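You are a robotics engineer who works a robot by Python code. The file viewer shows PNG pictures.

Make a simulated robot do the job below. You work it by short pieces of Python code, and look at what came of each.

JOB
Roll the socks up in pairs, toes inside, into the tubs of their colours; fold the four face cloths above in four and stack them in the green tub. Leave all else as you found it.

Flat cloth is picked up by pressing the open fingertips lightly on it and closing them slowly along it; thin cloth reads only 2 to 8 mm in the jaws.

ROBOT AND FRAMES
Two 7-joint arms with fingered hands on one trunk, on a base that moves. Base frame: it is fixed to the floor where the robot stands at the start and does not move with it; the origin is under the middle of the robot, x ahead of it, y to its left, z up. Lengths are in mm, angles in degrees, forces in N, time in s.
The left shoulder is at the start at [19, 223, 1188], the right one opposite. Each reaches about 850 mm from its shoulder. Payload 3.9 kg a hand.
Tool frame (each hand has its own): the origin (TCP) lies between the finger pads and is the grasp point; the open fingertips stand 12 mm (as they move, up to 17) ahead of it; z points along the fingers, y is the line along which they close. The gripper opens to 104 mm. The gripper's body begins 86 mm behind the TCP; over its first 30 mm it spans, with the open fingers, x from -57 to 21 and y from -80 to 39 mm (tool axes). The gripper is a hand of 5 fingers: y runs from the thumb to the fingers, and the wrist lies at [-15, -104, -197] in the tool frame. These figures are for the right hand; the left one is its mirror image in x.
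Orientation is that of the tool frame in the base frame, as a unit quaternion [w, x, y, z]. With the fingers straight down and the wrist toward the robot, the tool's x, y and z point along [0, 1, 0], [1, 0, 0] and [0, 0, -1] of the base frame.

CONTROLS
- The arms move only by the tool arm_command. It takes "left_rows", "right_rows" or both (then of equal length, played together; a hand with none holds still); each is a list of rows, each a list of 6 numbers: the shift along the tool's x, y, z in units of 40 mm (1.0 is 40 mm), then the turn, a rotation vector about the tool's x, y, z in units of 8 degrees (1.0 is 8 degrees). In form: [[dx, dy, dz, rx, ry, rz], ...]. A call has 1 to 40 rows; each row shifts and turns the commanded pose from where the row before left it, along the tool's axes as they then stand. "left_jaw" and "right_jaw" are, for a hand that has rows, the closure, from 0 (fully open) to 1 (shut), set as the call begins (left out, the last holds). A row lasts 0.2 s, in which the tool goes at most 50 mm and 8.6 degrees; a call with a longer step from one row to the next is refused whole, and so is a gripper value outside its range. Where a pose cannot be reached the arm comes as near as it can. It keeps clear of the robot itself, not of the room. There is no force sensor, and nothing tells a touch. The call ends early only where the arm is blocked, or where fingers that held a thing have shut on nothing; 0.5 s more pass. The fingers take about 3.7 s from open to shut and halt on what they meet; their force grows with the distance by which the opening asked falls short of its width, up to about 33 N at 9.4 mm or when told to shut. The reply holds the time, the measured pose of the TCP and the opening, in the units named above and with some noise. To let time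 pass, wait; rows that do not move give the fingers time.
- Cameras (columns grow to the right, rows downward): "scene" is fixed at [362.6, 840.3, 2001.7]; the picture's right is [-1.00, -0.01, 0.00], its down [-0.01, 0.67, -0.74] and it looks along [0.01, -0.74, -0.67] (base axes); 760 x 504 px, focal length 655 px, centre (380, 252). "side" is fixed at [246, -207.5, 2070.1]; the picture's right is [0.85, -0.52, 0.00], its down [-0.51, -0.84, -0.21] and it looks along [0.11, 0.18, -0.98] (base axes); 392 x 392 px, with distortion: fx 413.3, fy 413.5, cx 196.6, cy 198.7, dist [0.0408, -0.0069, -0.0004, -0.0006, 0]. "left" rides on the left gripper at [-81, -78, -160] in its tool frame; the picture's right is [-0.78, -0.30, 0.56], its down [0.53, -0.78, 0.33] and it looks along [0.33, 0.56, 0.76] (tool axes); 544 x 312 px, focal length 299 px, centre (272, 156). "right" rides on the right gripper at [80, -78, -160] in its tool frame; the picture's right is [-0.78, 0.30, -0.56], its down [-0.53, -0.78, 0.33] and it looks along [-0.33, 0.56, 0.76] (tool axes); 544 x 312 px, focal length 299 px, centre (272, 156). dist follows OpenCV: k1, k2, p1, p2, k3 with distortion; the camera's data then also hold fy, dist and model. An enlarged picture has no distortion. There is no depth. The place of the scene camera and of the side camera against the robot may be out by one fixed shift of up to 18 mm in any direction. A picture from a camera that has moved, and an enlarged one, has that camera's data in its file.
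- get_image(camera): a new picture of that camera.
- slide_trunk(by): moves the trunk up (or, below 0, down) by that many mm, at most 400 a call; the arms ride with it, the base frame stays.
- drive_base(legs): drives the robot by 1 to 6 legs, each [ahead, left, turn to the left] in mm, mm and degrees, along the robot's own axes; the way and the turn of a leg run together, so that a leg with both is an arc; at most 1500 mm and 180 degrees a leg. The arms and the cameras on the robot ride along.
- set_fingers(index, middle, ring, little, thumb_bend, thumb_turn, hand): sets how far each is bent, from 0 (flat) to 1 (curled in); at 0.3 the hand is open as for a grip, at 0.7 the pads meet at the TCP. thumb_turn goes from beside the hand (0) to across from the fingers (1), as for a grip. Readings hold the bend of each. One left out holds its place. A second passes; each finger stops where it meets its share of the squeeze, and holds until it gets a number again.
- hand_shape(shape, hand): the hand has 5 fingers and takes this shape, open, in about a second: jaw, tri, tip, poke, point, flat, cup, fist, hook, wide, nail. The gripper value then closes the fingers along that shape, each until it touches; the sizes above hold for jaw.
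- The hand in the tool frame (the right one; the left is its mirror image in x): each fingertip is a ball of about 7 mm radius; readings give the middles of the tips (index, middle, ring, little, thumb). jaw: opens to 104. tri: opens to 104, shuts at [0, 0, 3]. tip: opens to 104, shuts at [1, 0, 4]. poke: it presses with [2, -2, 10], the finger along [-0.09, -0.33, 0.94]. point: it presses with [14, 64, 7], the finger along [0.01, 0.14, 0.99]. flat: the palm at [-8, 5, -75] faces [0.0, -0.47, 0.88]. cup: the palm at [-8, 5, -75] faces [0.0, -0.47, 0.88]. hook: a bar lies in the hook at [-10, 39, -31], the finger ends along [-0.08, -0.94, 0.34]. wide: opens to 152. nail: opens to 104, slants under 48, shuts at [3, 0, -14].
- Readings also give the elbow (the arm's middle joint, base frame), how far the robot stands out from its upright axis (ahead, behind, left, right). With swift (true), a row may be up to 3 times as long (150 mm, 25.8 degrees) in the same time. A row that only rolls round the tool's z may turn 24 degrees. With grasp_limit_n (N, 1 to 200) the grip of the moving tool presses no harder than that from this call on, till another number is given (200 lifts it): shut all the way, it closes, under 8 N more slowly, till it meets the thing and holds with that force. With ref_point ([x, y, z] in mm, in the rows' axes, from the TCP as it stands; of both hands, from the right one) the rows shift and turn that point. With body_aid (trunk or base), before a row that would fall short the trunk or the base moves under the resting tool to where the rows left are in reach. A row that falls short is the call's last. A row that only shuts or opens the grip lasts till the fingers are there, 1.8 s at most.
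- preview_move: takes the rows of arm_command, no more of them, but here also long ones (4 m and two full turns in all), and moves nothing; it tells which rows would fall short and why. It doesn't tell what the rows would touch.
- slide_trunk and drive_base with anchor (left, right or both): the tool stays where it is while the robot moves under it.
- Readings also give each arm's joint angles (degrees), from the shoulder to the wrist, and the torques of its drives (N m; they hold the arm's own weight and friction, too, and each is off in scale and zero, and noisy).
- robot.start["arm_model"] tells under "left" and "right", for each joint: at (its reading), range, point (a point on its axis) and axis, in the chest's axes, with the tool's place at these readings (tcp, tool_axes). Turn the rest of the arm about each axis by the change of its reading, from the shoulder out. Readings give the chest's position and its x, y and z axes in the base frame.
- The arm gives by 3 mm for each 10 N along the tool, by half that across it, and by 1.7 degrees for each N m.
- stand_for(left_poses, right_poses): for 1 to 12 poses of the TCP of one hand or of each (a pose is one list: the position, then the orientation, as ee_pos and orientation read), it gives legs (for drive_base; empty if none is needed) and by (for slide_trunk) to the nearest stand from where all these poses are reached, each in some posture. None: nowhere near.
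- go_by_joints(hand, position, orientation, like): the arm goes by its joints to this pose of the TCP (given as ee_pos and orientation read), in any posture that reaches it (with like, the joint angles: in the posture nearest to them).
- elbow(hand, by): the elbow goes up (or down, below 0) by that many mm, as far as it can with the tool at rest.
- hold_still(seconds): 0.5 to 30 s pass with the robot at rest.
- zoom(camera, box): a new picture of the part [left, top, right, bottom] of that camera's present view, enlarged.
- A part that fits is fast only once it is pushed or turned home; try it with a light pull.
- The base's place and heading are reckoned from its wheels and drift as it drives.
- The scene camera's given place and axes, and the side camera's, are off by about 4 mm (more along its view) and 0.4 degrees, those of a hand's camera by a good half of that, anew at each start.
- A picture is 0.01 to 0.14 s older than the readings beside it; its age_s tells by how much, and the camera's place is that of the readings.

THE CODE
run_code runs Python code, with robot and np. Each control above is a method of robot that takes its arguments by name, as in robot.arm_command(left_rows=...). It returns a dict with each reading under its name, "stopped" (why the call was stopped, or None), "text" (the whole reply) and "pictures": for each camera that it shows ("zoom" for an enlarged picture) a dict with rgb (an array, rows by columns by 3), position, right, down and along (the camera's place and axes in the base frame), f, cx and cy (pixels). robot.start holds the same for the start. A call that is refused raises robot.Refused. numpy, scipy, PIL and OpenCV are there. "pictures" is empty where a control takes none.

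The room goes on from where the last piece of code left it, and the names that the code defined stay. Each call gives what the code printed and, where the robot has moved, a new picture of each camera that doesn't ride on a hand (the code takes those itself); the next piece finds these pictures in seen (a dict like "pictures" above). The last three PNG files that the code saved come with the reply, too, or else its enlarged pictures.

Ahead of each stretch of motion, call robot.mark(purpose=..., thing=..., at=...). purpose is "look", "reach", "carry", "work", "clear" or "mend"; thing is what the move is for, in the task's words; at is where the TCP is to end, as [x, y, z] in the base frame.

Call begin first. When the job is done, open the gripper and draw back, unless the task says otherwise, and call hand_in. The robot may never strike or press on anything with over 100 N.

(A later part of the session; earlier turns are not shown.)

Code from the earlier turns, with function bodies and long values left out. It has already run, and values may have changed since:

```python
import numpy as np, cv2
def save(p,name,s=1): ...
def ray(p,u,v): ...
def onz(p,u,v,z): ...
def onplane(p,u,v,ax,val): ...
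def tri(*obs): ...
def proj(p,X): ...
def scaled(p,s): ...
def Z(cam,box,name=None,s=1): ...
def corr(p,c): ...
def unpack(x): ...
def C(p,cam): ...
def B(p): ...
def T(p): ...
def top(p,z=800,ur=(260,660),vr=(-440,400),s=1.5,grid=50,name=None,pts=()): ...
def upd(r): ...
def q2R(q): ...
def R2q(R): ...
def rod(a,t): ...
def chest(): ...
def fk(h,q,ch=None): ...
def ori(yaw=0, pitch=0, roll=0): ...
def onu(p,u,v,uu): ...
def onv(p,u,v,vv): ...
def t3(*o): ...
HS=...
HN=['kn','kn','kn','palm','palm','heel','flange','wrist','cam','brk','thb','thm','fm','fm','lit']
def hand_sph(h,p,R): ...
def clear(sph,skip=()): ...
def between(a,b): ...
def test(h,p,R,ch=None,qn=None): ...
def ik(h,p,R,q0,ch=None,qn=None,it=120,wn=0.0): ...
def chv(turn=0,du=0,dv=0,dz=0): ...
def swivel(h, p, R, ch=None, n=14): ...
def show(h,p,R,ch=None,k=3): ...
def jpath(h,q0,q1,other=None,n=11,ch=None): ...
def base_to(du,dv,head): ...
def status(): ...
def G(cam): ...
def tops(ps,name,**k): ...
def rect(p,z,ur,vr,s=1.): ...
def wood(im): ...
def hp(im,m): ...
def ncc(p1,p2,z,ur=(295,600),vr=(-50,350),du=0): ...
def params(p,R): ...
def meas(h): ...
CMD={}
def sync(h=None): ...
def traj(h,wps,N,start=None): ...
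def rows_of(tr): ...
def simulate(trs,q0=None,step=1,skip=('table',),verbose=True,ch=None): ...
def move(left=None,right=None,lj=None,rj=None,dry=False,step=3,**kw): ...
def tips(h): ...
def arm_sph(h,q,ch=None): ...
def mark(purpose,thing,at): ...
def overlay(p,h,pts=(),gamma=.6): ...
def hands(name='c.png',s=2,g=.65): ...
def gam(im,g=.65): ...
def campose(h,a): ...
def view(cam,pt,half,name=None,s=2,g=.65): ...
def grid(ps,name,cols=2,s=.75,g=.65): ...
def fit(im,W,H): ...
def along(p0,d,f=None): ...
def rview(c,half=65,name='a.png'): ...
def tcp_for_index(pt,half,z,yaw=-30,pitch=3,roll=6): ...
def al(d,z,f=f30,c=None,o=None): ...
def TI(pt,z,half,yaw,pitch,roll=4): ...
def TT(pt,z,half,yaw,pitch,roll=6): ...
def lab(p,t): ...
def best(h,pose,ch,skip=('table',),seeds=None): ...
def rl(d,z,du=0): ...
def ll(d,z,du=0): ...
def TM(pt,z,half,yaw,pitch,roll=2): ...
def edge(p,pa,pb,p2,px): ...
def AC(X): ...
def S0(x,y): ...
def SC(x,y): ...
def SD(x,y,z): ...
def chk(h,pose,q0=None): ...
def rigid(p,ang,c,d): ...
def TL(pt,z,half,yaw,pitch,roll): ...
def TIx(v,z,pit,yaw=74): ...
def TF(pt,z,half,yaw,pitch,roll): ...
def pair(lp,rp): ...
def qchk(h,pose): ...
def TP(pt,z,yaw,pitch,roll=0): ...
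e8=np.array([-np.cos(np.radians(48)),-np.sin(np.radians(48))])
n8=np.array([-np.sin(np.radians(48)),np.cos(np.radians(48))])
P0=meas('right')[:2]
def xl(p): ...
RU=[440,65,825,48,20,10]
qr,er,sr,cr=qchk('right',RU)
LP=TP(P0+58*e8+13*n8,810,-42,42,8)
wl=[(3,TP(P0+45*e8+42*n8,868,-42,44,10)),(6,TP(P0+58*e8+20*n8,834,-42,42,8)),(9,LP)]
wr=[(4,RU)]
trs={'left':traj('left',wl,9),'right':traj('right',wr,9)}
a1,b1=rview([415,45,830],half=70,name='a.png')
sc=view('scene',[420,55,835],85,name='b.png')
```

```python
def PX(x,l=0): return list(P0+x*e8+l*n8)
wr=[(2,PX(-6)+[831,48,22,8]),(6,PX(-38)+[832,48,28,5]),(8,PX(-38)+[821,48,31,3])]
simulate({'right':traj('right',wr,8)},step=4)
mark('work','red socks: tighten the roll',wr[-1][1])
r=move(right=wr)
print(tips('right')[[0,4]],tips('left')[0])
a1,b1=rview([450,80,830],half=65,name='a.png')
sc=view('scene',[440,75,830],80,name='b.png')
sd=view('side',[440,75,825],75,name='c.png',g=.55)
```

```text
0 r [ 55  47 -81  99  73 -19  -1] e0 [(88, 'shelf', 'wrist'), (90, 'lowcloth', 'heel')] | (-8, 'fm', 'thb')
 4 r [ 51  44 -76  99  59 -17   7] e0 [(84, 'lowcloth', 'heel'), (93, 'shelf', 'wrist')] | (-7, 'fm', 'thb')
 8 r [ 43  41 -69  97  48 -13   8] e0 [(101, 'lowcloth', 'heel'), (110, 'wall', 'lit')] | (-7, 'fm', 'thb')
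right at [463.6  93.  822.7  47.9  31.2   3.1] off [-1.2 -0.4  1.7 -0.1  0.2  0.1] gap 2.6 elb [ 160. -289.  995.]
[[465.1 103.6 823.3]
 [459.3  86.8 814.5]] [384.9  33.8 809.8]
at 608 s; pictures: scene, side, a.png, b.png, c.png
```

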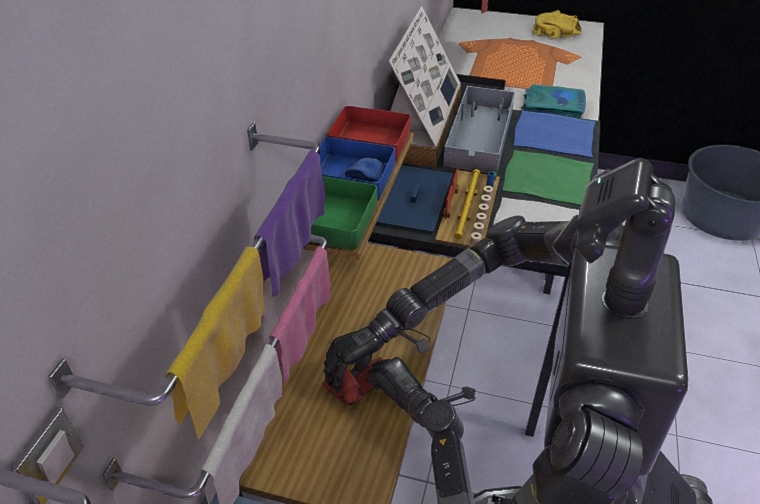

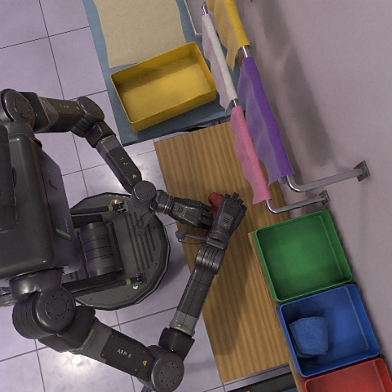

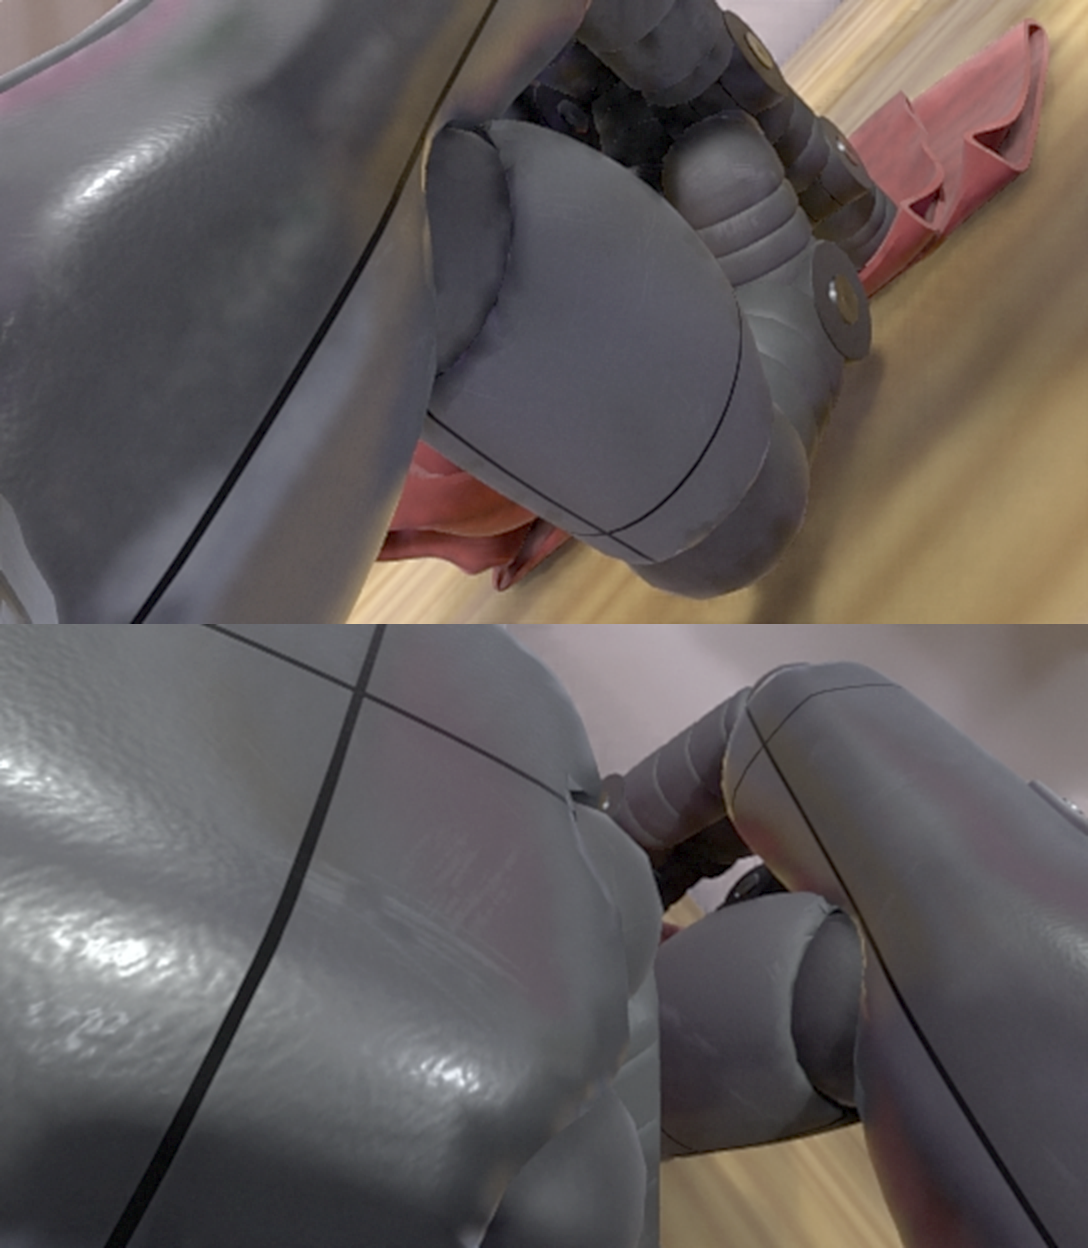

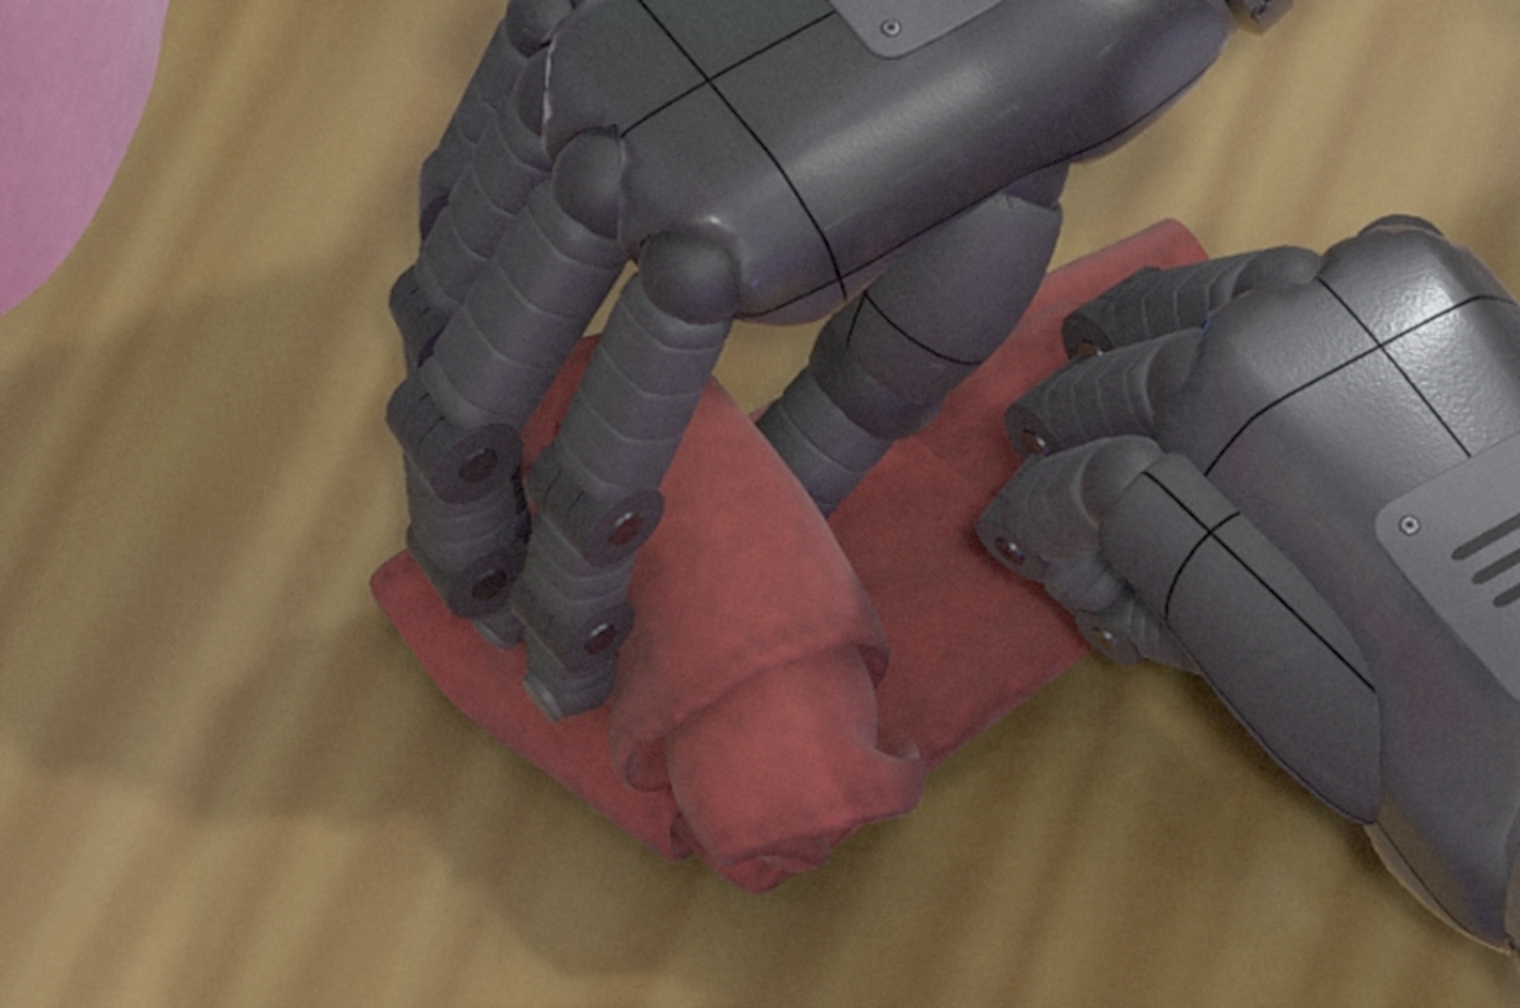

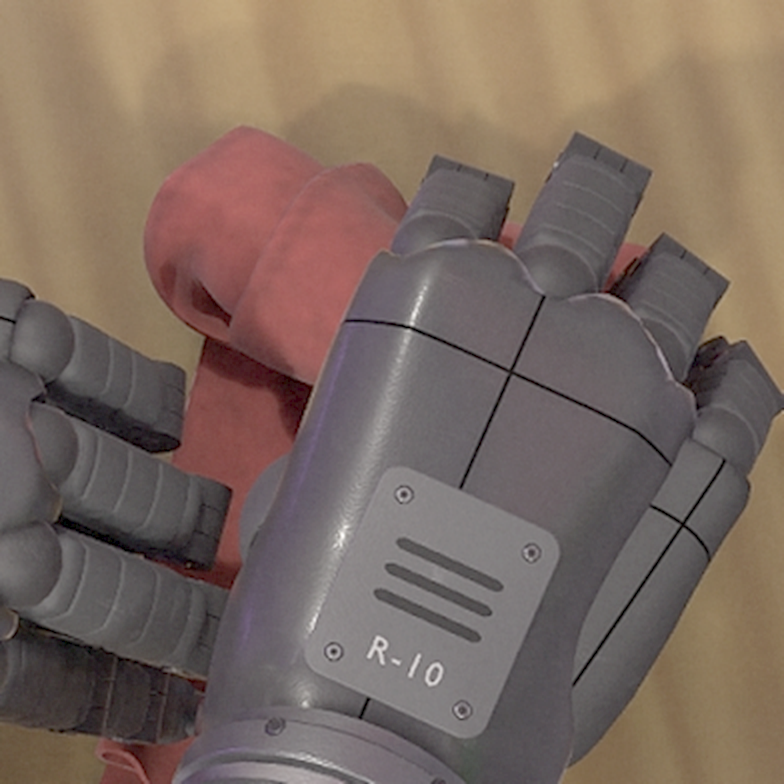

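```python
RD=TT([459.8,86.9],813,8.2,48,44,0);print(np.round(RD,1))
LQ=TP(PX(-24,27),825,-42,44,8)
wl=[(2,TP(PX(50,20),826,-42,42,8)),(5,TP(PX(22,32),860,-42,43,8)),(8,TP(PX(-19,35),873,-42,44,8)),(10,TP(PX(-23,31),858,-42,44,8)),(14,LQ)]
wr=[(4,list(CMD['right'])),(9,RD)]
trs=move(left=wl,right=wr,dry=True,step=1)
```

```text
[462.3  89.6 821.   48.   44.    0. ]
max step 17.4 3.9
 0 l [ 23  19 -70 102 -43 -36  66] e0 [(34, 'ltable', 'fore'), (48, 'tray', 'fore')] | r [ 43  41 -69  97  48 -13   8] e0 [(101, 'lowcloth', 'heel'), (110, 'wall', 'lit')] | (-9, 'fm', 'thb')
 1 l [ 23  20 -70 104 -42 -37  66] e0 [(36, 'ltable', 'fore'), (46, 'tray', 'fore')] | r [ 43  41 -69  97  48 -13   8] e0 [(101, 'lowcloth', 'heel'), (110, 'wall', 'lit')] | (-5, 'fm', 'palm')
 2 l [ 24  22 -70 106 -40 -38  65] e0 [(39, 'ltable', 'fore'), (42, 'tray', 'fore')] | r [ 43  41 -69  97  48 -13   8] e0 [(101, 'lowcloth', 'heel'), (110, 'wall', 'lit')] | (-8, 'fm', 'palm')
 3 l [ 25  23 -70 109 -38 -39  64] e0 [(38, 'tray', 'fore'), (43, 'ltable', 'fore')] | r [ 43  41 -69  97  48 -13   8] e0 [(101, 'lowcloth', 'heel'), (110, 'wall', 'lit')] | (-4, 'fm', 'palm')
 4 l [ 26  25 -70 111 -35 -39  63] e0 [(31, 'tray', 'fore'), (47, 'ltable', 'elb')] | r [ 43  41 -69  97  48 -13   8] e0 [(101, 'lowcloth', 'heel'), (110, 'wall', 'lit')] | (-5, 'fm', 'palm')
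 5 l [ 27  27 -69 113 -34 -39  63] e0 [(26, 'tray', 'fore'), (50, 'ltable', 'elb')] | r [ 41  41 -68  97  47 -11   8] e0 [(104, 'lowcloth', 'heel'), (111, 'wall', 'lit')] | (0, 'fm', 'palm')
 6 l [ 28  29 -68 113 -33 -38  63] e0 [(22, 'tray', 'fore'), (55, 'ltable', 'elb')] | r [ 38  41 -66  96  45  -7   8] e0 [(110, 'lowcloth', 'palm'), (115, 'wall', 'lit')] | (14, 'fm', 'palm')
 7 l [ 29  31 -67 113 -32 -36  64] e0 [(19, 'tray', 'fore'), (60, 'ltable', 'elb')] | r [ 35  41 -64  96  43  -3   7] e0 [(114, 'lowcloth', 'kn'), (119, 'wall', 'lit')] | (18, 'fm', 'kn')
 8 l [ 30  32 -67 113 -31 -35  65] e0 [(15, 'tray', 'fore'), (62, 'ltable', 'elb')] | r [ 33  40 -63  95  41   1   6] e0 [(116, 'lowcloth', 'kn'), (123, 'wall', 'lit')] | (21, 'fm', 'kn')
 9 l [ 29  32 -67 112 -32 -34  65] e0 [(12, 'tray', 'fore'), (60, 'ltable', 'fore')] | r [ 32  40 -62  95  41   3   5] e0 [(117, 'lowcloth', 'kn'), (125, 'wall', 'lit')] | (16, 'fm', 'kn')
10 l [ 28  31 -66 110 -34 -32  66] e0 [(9, 'tray', 'fore'), (54, 'ltable', 'fore')] | r [ 32  40 -62  95  41   3   5] e0 [(117, 'lowcloth', 'kn'), (125, 'wall', 'lit')] | (8, 'fm', 'kn')
11 l [ 27  31 -65 108 -36 -30  67] e0 [(7, 'tray', 'fore'), (48, 'ltable', 'fore')] | r [ 32  40 -62  95  41   3   5] e0 [(117, 'lowcloth', 'kn'), (125, 'wall', 'lit')] | (1, 'fm', 'kn')
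12 l [ 26  30 -65 106 -38 -29  69] e0 [(7, 'tray', 'fore'), (40, 'ltable', 'fore')] | r [ 32  40 -62  95  41   3   5] e0 [(117, 'lowcloth', 'kn'), (125, 'wall', 'lit')] | (-5, 'fm', 'kn')
13 l [ 25  29 -64 104 -40 -27  70] e0 [(9, 'tray', 'fore'), (34, 'ltable', 'fore')] | r [ 32  40 -62  95  41   3   5] e0 [(117, 'lowcloth', 'kn'), (125, 'wall', 'lit')] | (-8, 'fm', 'kn')
14 l [ 24  29 -63 104 -41 -27  70] e0 [(10, 'tray', 'fore'), (32, 'ltable', 'fore')] | r [ 32  40 -62  95  41   3   5] e0 [(117, 'lowcloth', 'kn'), (125, 'wall', 'lit')] | (-8, 'fm', 'kn')
every row is in reach
left fingertips at the last pose, as now bent (base frame): [[443.0, -13.0, 822.0], [425.0, 22.0, 855.0], [432.0, 38.0, 860.0], [438.0, 49.0, 864.0], [417.0, 9.0, 850.0]]
right fingertips at the last pose, as now bent (base frame): [[473.0, -25.0, 823.0], [482.0, -40.0, 823.0], [485.0, -58.0, 821.0], [488.0, -74.0, 832.0], [465.0, -39.0, 810.0]]
at 608 s; pictures: scene, side
```

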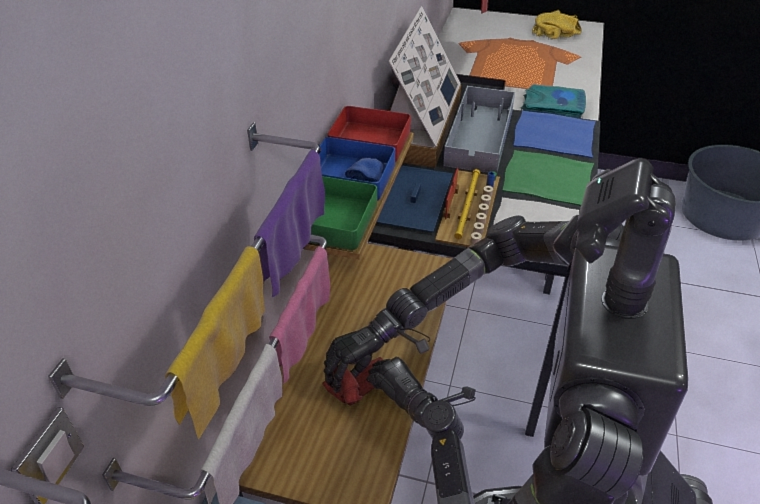

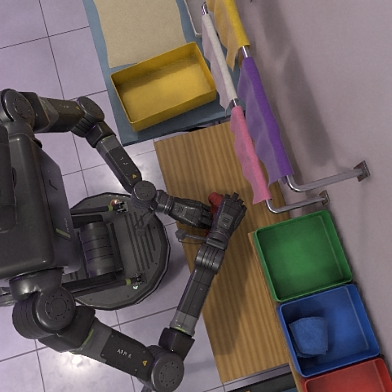

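```python
th=np.array([459.8,86.9])+35*e8
RD=TT(th,813,8.2,48,44,0);print(np.round(RD,1),xl(RD[:3]))
LQ=TP(PX(12,27),825,-38,44,11)
wl=[(2,TP(PX(52,22),832,-42,42,8)),(5,TP(PX(30,36),868,-40,43,10)),(8,TP(PX(14,35),872,-38,44,11)),(10,TP(PX(12,31),856,-38,44,11)),(14,LQ)]
wr=[(3,list(CMD['right'])),(9,RD)]
trs={'left':traj('left',wl,14),'right':traj('right',wr,14)};simulate(trs,step=1)
```

```text
[438.8  63.6 821.   48.   44.    0. ] [  1.  -1. 821.]
 0 l [ 23  19 -70 102 -43 -36  66] e0 [(34, 'ltable', 'fore'), (48, 'tray', 'fore')] | r [ 43  41 -69  97  48 -13   8] e0 [(101, 'lowcloth', 'heel'), (110, 'wall', 'lit')] | (-9, 'fm', 'thb')
 1 l [ 23  20 -70 104 -42 -37  65] e0 [(36, 'ltable', 'fore'), (46, 'tray', 'fore')] | r [ 43  41 -69  97  48 -13   8] e0 [(101, 'lowcloth', 'heel'), (110, 'wall', 'lit')] | (-7, 'fm', 'palm')
 2 l [ 25  22 -71 107 -39 -39  64] e0 [(41, 'ltable', 'fore'), (42, 'tray', 'fore')] | r [ 43  41 -69  97  48 -13   8] e0 [(101, 'lowcloth', 'heel'), (110, 'wall', 'lit')] | (-9, 'fm', 'palm')
 3 l [ 25  23 -70 110 -37 -41  62] e0 [(40, 'tray', 'fore'), (45, 'ltable', 'elb')] | r [ 43  41 -69  97  48 -13   8] e0 [(101, 'lowcloth', 'heel'), (110, 'wall', 'lit')] | (-2, 'fm', 'palm')
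 4 l [ 26  24 -70 113 -36 -44  61] e0 [(40, 'tray', 'fore'), (46, 'ltable', 'elb')] | r [ 41  41 -69  97  47 -11   8] e0 [(104, 'lowcloth', 'heel'), (113, 'wall', 'lit')] | (1, 'fm', 'palm')
 5 l [ 26  25 -70 115 -36 -45  60] e0 [(40, 'tray', 'fore'), (48, 'ltable', 'elb')] | r [ 39  42 -67  98  45  -8   8] e0 [(110, 'lowcloth', 'palm'), (120, 'wall', 'lit')] | (9, 'fm', 'palm')
 6 l [ 25  25 -69 115 -37 -46  61] e0 [(40, 'tray', 'fore'), (49, 'ltable', 'elb')] | r [ 35  44 -65  99  43  -4   7] e0 [(115, 'lowcloth', 'kn'), (129, 'wall', 'lit')] | (19, 'fm', 'palm')
 7 l [ 25  25 -68 115 -38 -46  61] e0 [(40, 'tray', 'fore'), (49, 'ltable', 'elb')] | r [ 32  45 -63  99  42   0   6] e0 [(118, 'lowcloth', 'kn'), (138, 'wall', 'lit')] | (19, 'fm', 'kn')
 8 l [ 25  25 -68 114 -38 -46  61] e0 [(39, 'tray', 'fore'), (49, 'ltable', 'elb')] | r [ 29  45 -61  99  41   3   6] e0 [(121, 'lowcloth', 'kn'), (144, 'rtable', 'elb')] | (19, 'fm', 'kn')
 9 l [ 25  25 -68 113 -39 -45  62] e0 [(38, 'tray', 'fore'), (49, 'ltable', 'elb')] | r [ 28  45 -61  99  41   5   5] e0 [(123, 'lowcloth', 'lit'), (142, 'rtable', 'elb')] | (14, 'fm', 'kn')
10 l [ 24  24 -68 111 -41 -44  64] e0 [(39, 'tray', 'fore'), (47, 'ltable', 'fore')] | r [ 28  45 -61  99  41   5   5] e0 [(123, 'lowcloth', 'lit'), (142, 'rtable', 'elb')] | (5, 'fm', 'kn')
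11 l [ 23  24 -68 110 -43 -43  65] e0 [(40, 'tray', 'fore'), (43, 'ltable', 'fore')] | r [ 28  45 -61  99  41   5   5] e0 [(123, 'lowcloth', 'lit'), (142, 'rtable', 'elb')] | (-2, 'fm', 'kn')
12 l [ 22  23 -68 108 -45 -41  67] e0 [(39, 'ltable', 'fore'), (42, 'tray', 'fore')] | r [ 28  45 -61  99  41   5   5] e0 [(123, 'lowcloth', 'lit'), (142, 'rtable', 'elb')] | (-9, 'fm', 'kn')
13 l [ 22  23 -67 106 -47 -40  68] e0 [(37, 'ltable', 'fore'), (44, 'tray', 'fore')] | r [ 28  45 -61  99  41   5   5] e0 [(123, 'lowcloth', 'lit'), (142, 'rtable', 'elb')] | (-11, 'fm', 'kn')
14 l [ 22  23 -67 105 -47 -40  69] e0 [(35, 'ltable', 'fore'), (45, 'tray', 'fore')] | r [ 28  45 -61  99  41   5   5] e0 [(123, 'lowcloth', 'lit'), (142, 'rtable', 'elb')] | (-11, 'fm', 'kn')
at 608 s; pictures: none, as the robot has not moved
```

```python
mark('work','red socks: hold the roll down',LQ)
r=move(left=wl,right=wr)
print(tips('right')[[0,4]],tips('left')[0])
a1,b1=rview([425,65,828],half=60,name='a.png')
sc=view('scene',[425,60,830],80,name='b.png')
sd=view('side',[425,60,825],70,name='c.png',g=.55)
```

```text
left at [403.7  80.1 823.9 -38.1  43.8  10.8] off [-0.9  0.5  0.1 -0.1 -0.2 -0.2] gap 0.0 elb [ 98. 469. 899.]
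right at [ 4.384e+02  6.410e+01  8.223e+02  4.790e+01  4.460e+01 -2.000e-01] off [-0.4  0.4  1.3 -0.1  0.6 -0.2] gap 2.9 elb [  99. -308.  971.]
[[440.6  75.6 824.4]
 [435.   61.  813.3]] [406.5  76.1 822.9]
at 612 s; pictures: scene, side, a.png, b.png, c.png
```

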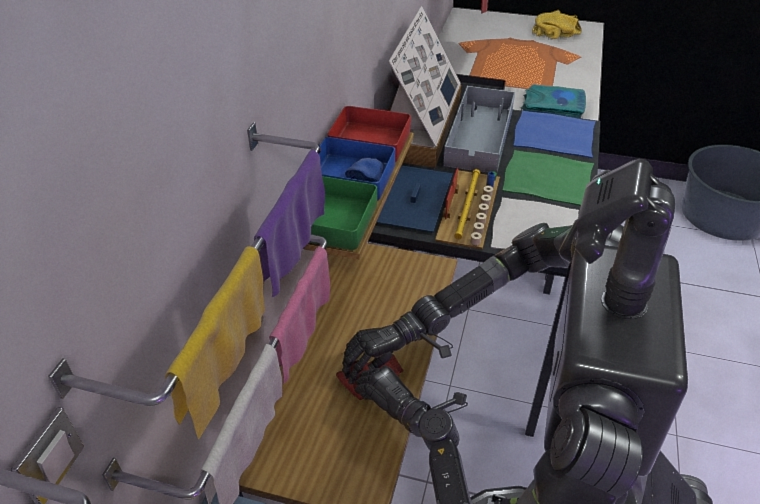

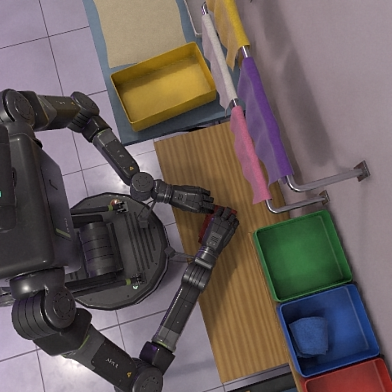

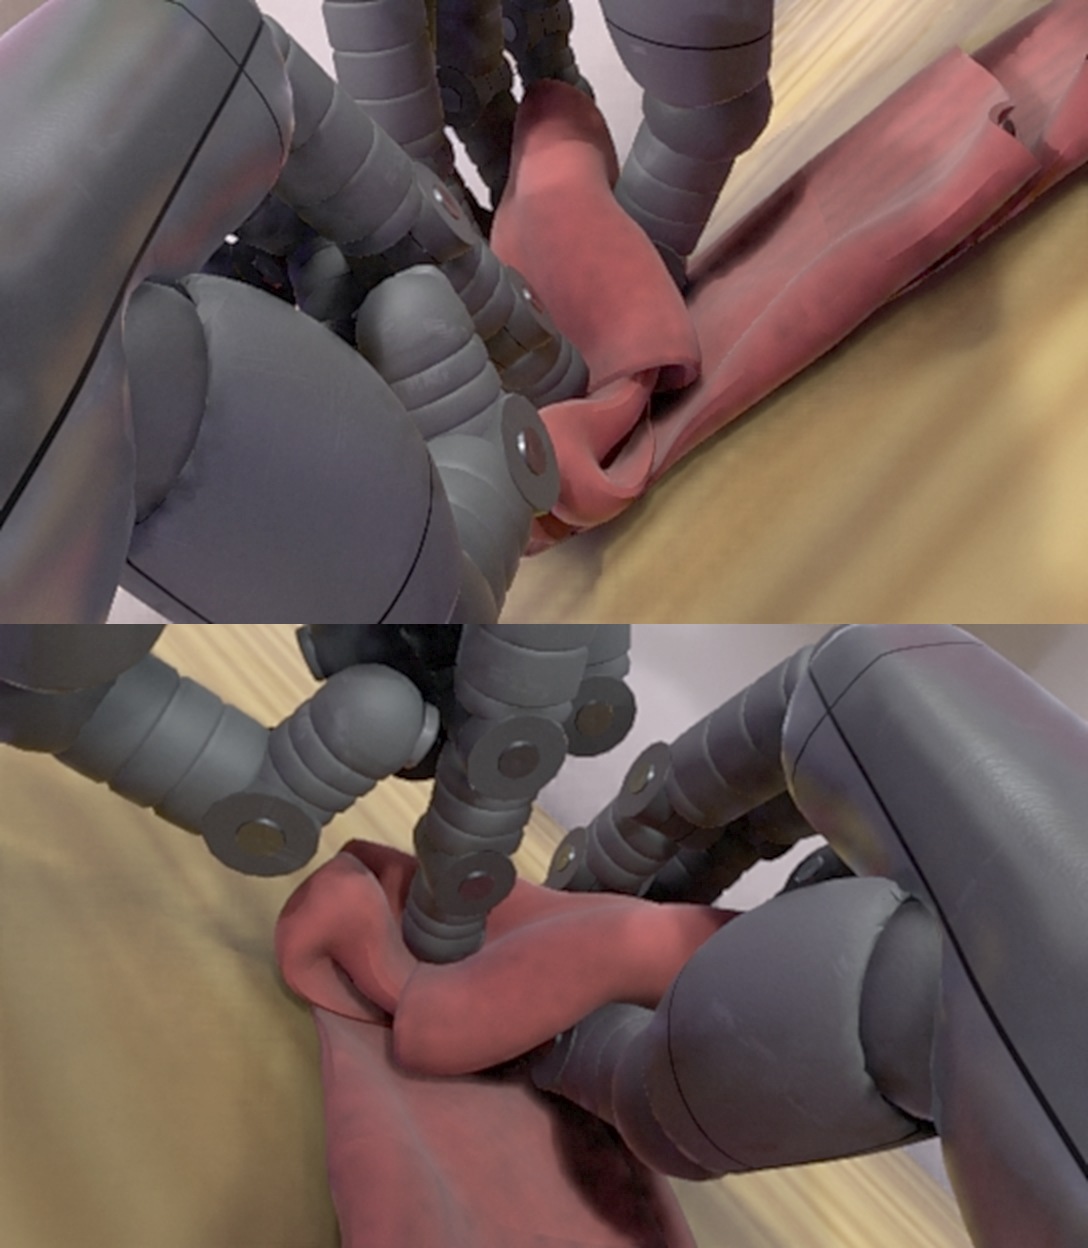

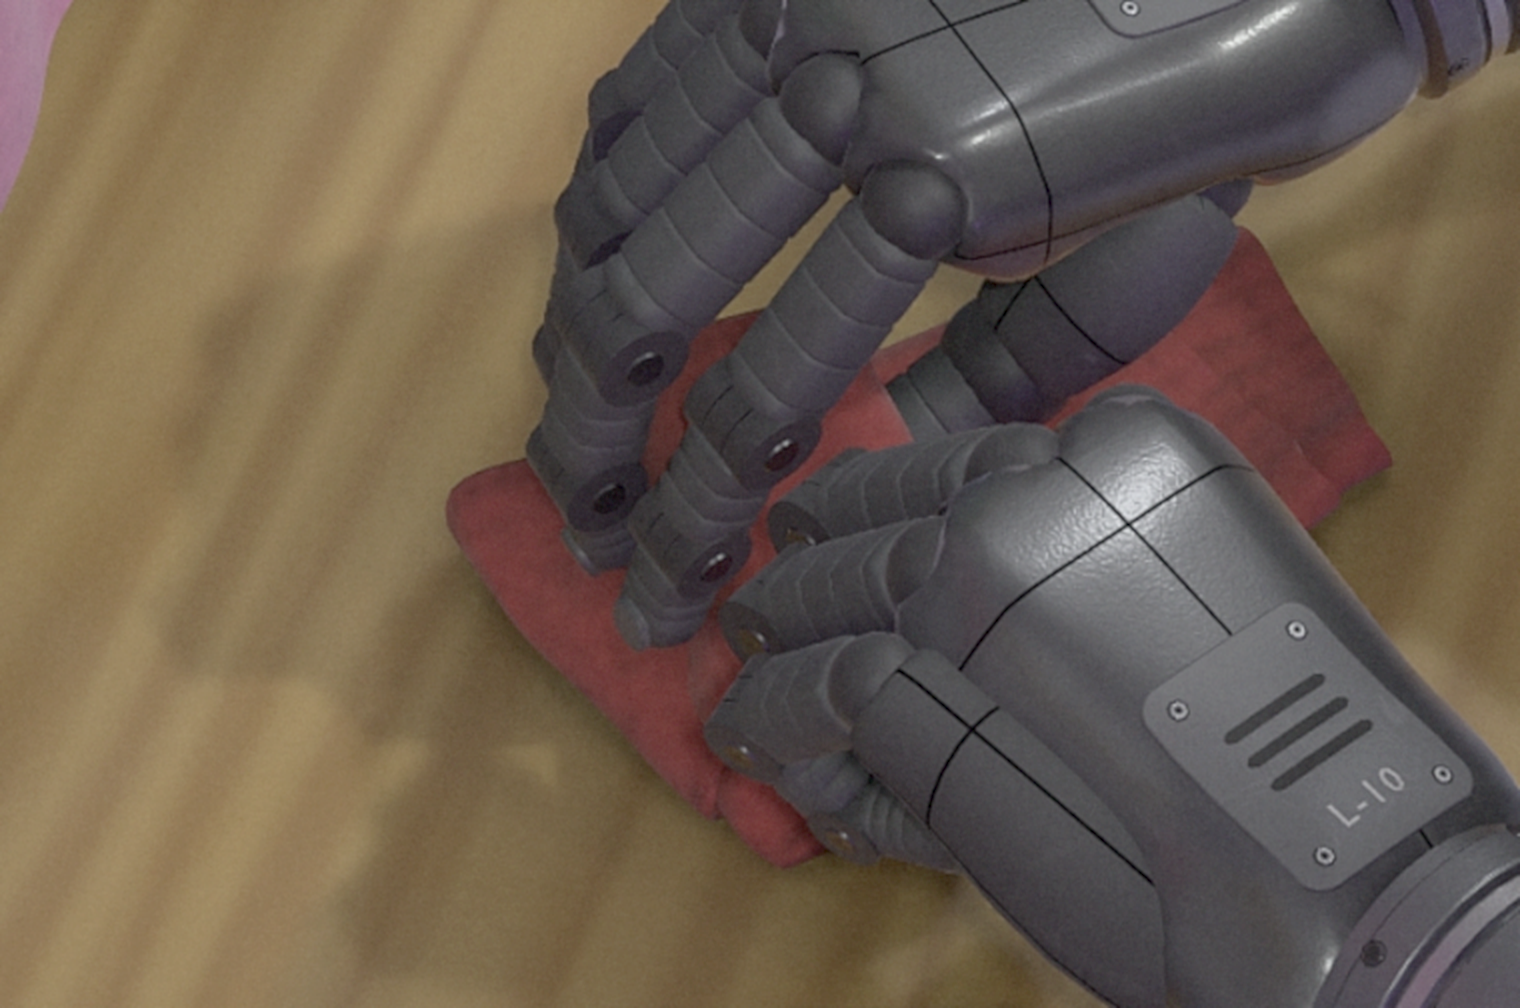

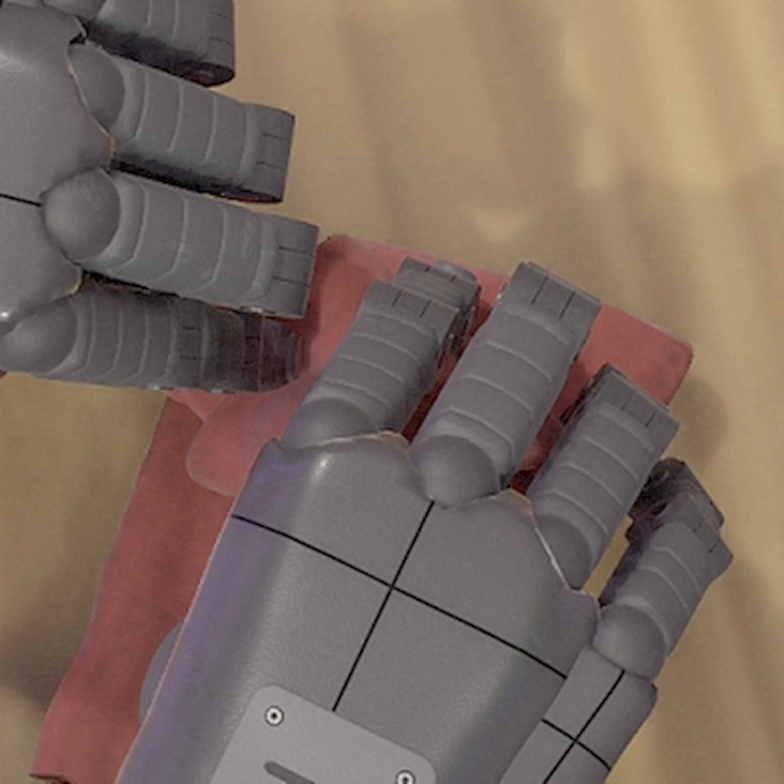

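```python
LQ=TP(PX(12,26),820.5,-38,44,11)
t1=th
wl=[(2,LQ)]
wr=[(2,TT(t1+2*e8,817,12,48,43,0)),(5,TT(t1+20*e8-7*n8,818,20.5,48,41,0)),(9,TT(t1+44*e8-12*n8,820,31,48,36,0))]
trs={'left':traj('left',wl,9),'right':traj('right',wr,9)};simulate(trs,step=3)
mark('work','red socks: roll second turn',wr[-1][1])
r=move(left=wl,right=wr,rj=0.54,grasp_limit_n=200)
print(tips('right')[[0,4]],tips('left')[0])
a1,b1=rview([425,55,825],half=60,name='a.png')
sc=view('scene',[425,55,830],80,name='b.png')
sd=view('side',[425,55,825],70,name='c.png',g=.55)
```

```text
0 l [ 21  23 -66 106 -47 -39  68] e0 [(35, 'ltable', 'fore'), (47, 'tray', 'fore')] | r [ 28  46 -61  99  40   5   6] e0 [(123, 'lowcloth', 'lit'), (142, 'rtable', 'elb')] | (-11, 'fm', 'kn')
 3 l [ 21  22 -66 105 -48 -39  68] e0 [(34, 'ltable', 'fore'), (47, 'tray', 'fore')] | r [ 29  46 -60 102  41   1   6] e0 [(113, 'lowcloth', 'kn'), (142, 'rtable', 'elb')] | (-3, 'fm', 'kn')
 6 l [ 21  22 -66 105 -48 -39  68] e0 [(34, 'ltable', 'fore'), (47, 'tray', 'fore')] | r [ 30  50 -61 104  42  -2   7] e0 [(107, 'lowcloth', 'kn'), (146, 'rtable', 'elb')] | (11, 'fm', 'kn')
 9 l [ 21  22 -66 105 -48 -39  68] e0 [(34, 'ltable', 'fore'), (47, 'tray', 'fore')] | r [ 32  52 -61 107  44  -7   8] e0 [(102, 'lowcloth', 'kn'), (138, 'shelf', 'heel')] | (17, 'fm', 'fm')
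left at [405.1  79.4 819.1 -38.1  43.8  10.8] off [-0.2  0.5 -0.2 -0.1 -0.2 -0.2] gap 0.0 elb [100. 469. 899.]
right at [430.9  38.4 840.   48.   36.1  -0. ] off [-0.4  1.  -0.8 -0.   0.1 -0. ] gap 47.8 elb [ 101. -333. 1002.]
[[443.6  62.4 854.9]
 [414.8  20.1 818.5]] [406.3  77.3 817. ]
at 614 s; pictures: scene, side, a.png, b.png, c.png
```

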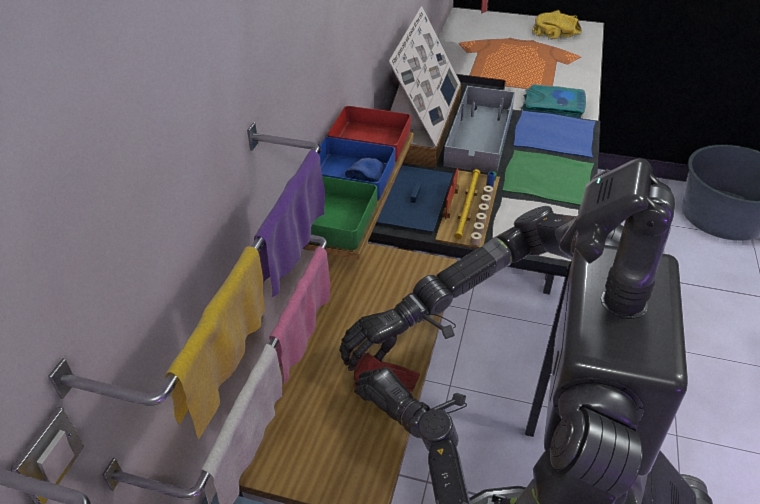

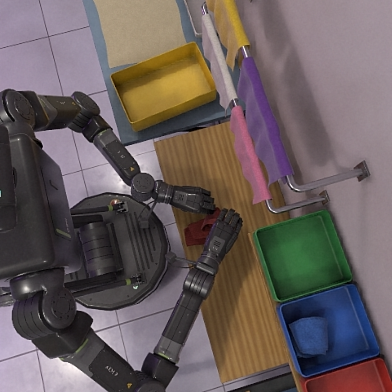

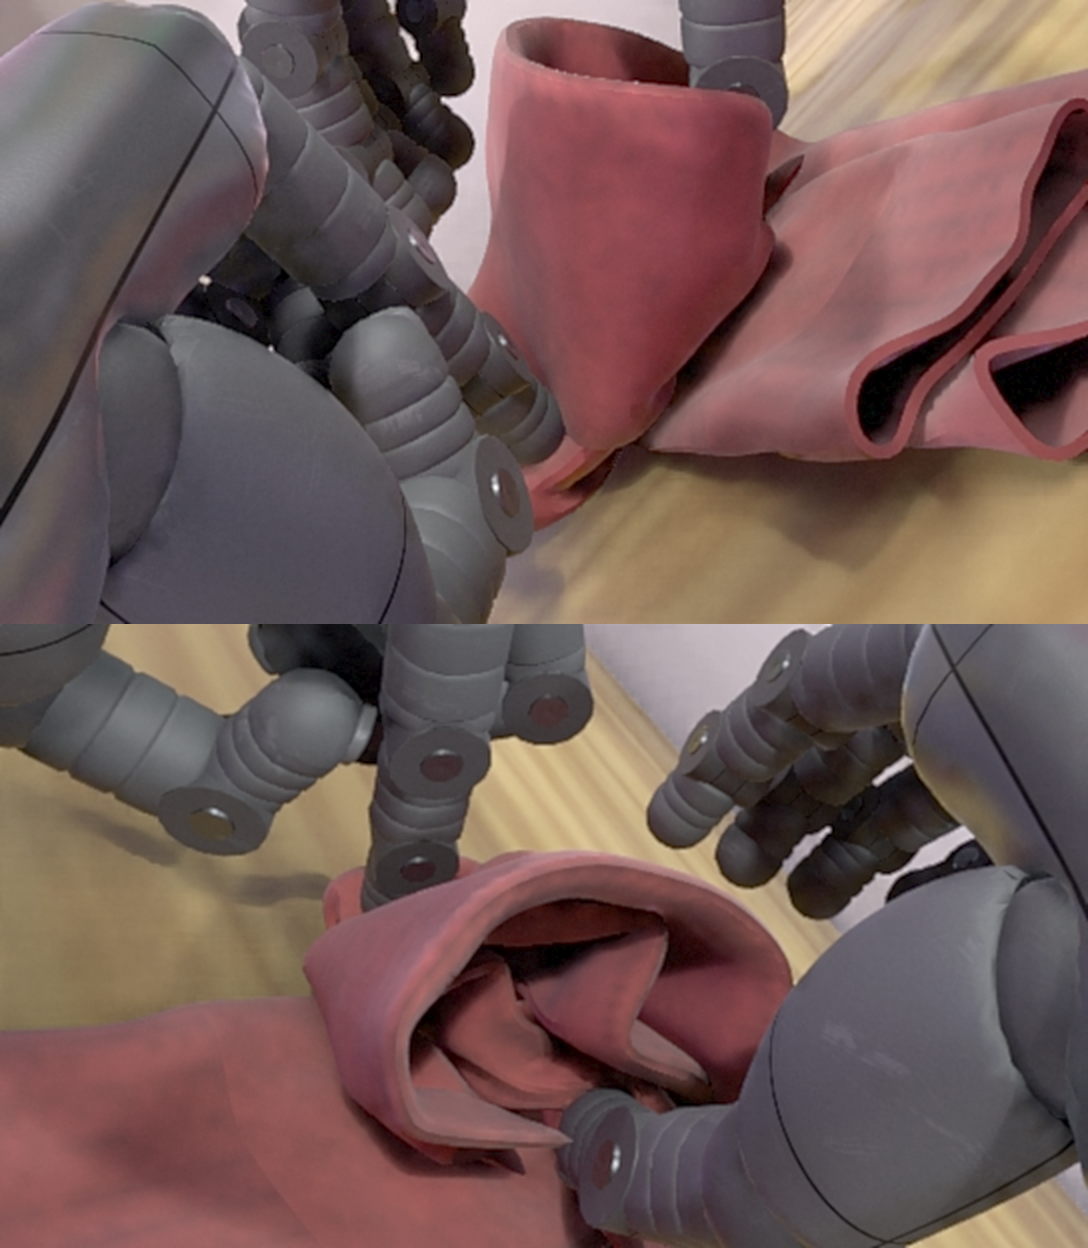

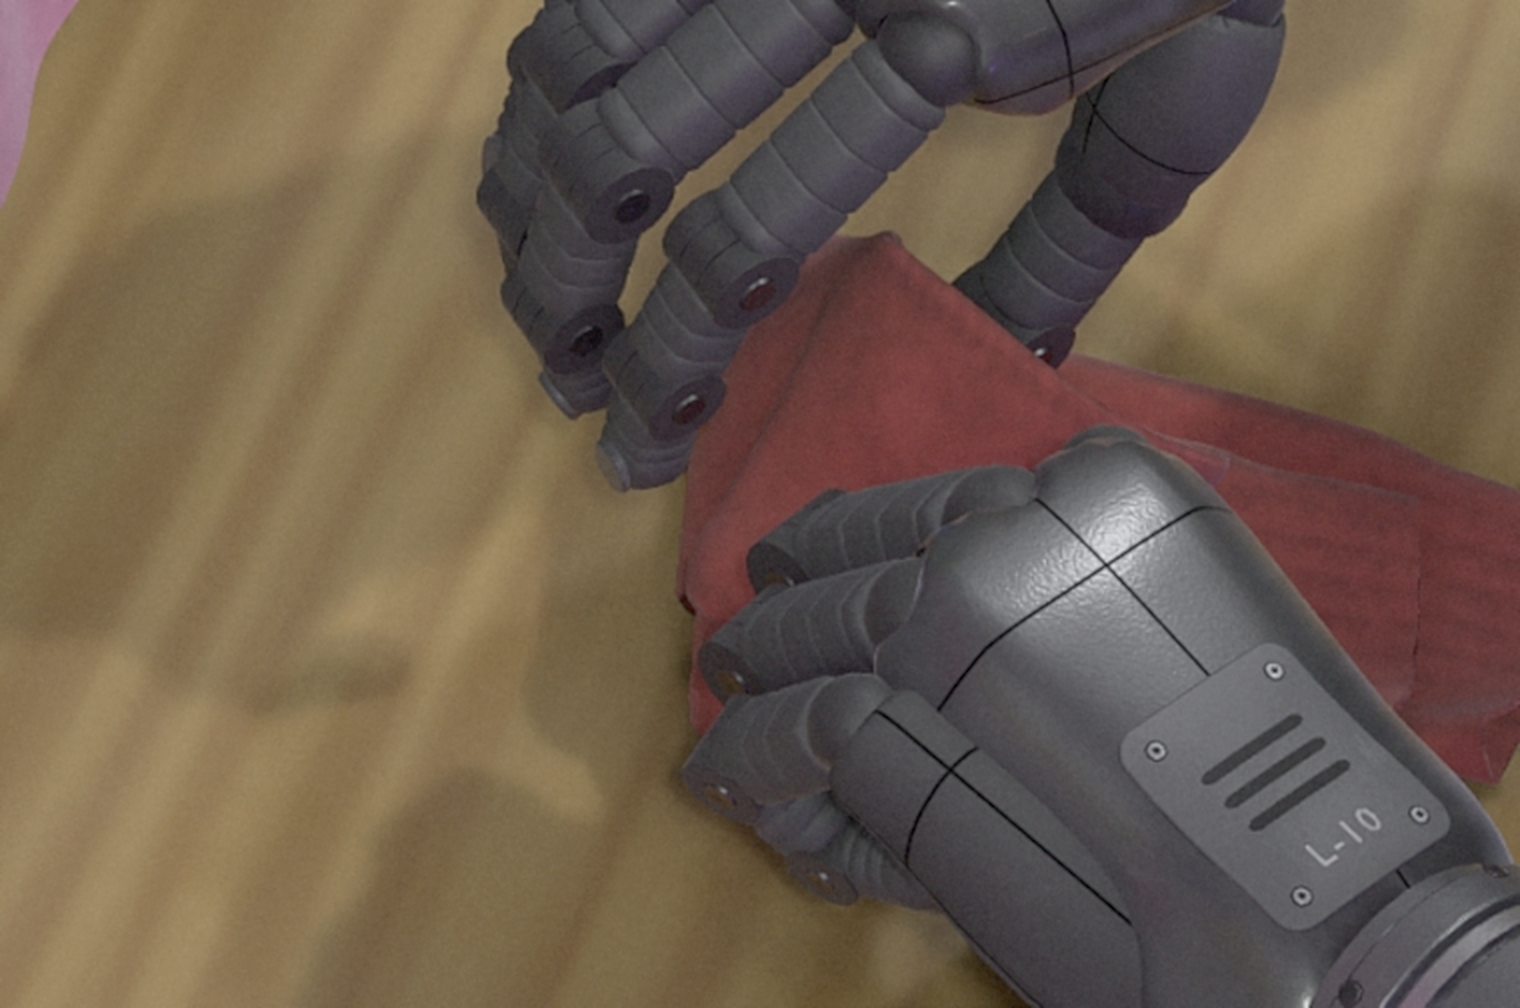

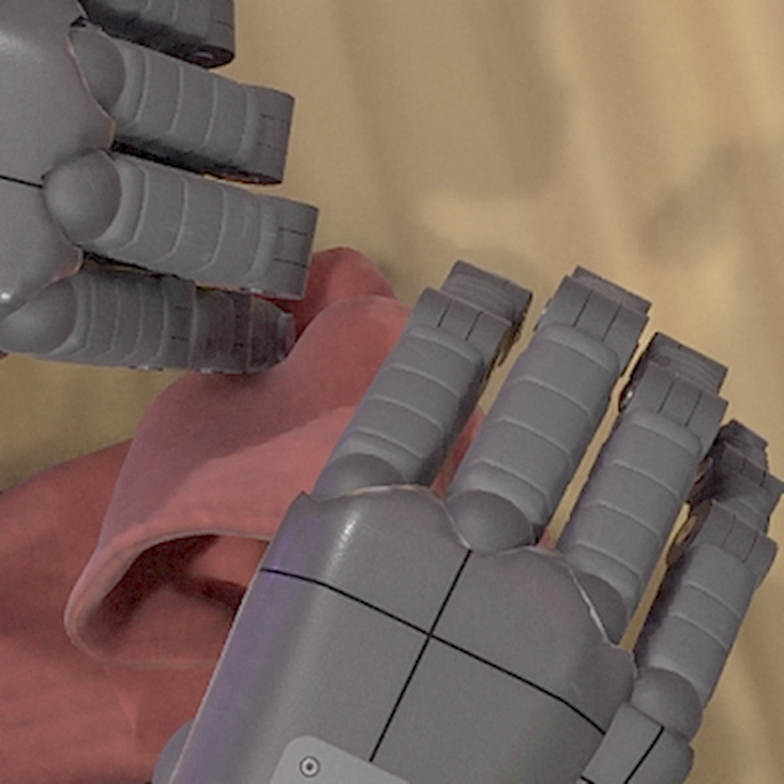

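```python
sc=view('scene',[370,50,815],120,name='b.png')
sd=view('side',[370,50,815],120)
b2=view('right',[370,45,815],110,name='c.png',g=.6)
a2=view('left',[370,45,815],100)
tops([sc,sd,b2],'a.png',z=805,ur=(260,480),vr=(-20,130),s=3.4,grid=20)
print('A far ear',t3((b1,570,1138-624),(a1,800,158)))
print('far nose',t3((b1,400,1120-624),(a1,770,115)))
print('far top',t3((b1,560,853-624),(a1,520,60)))
```

```text
A far ear (array([394.,  13., 822.]), [5.3, 5.3])
far nose (array([361.,  22., 833.]), [0.7, 0.7])
far top (array([377.,  38., 864.]), [0.1, 0.1])
at 614 s; pictures: b.png, c.png, a.png
```

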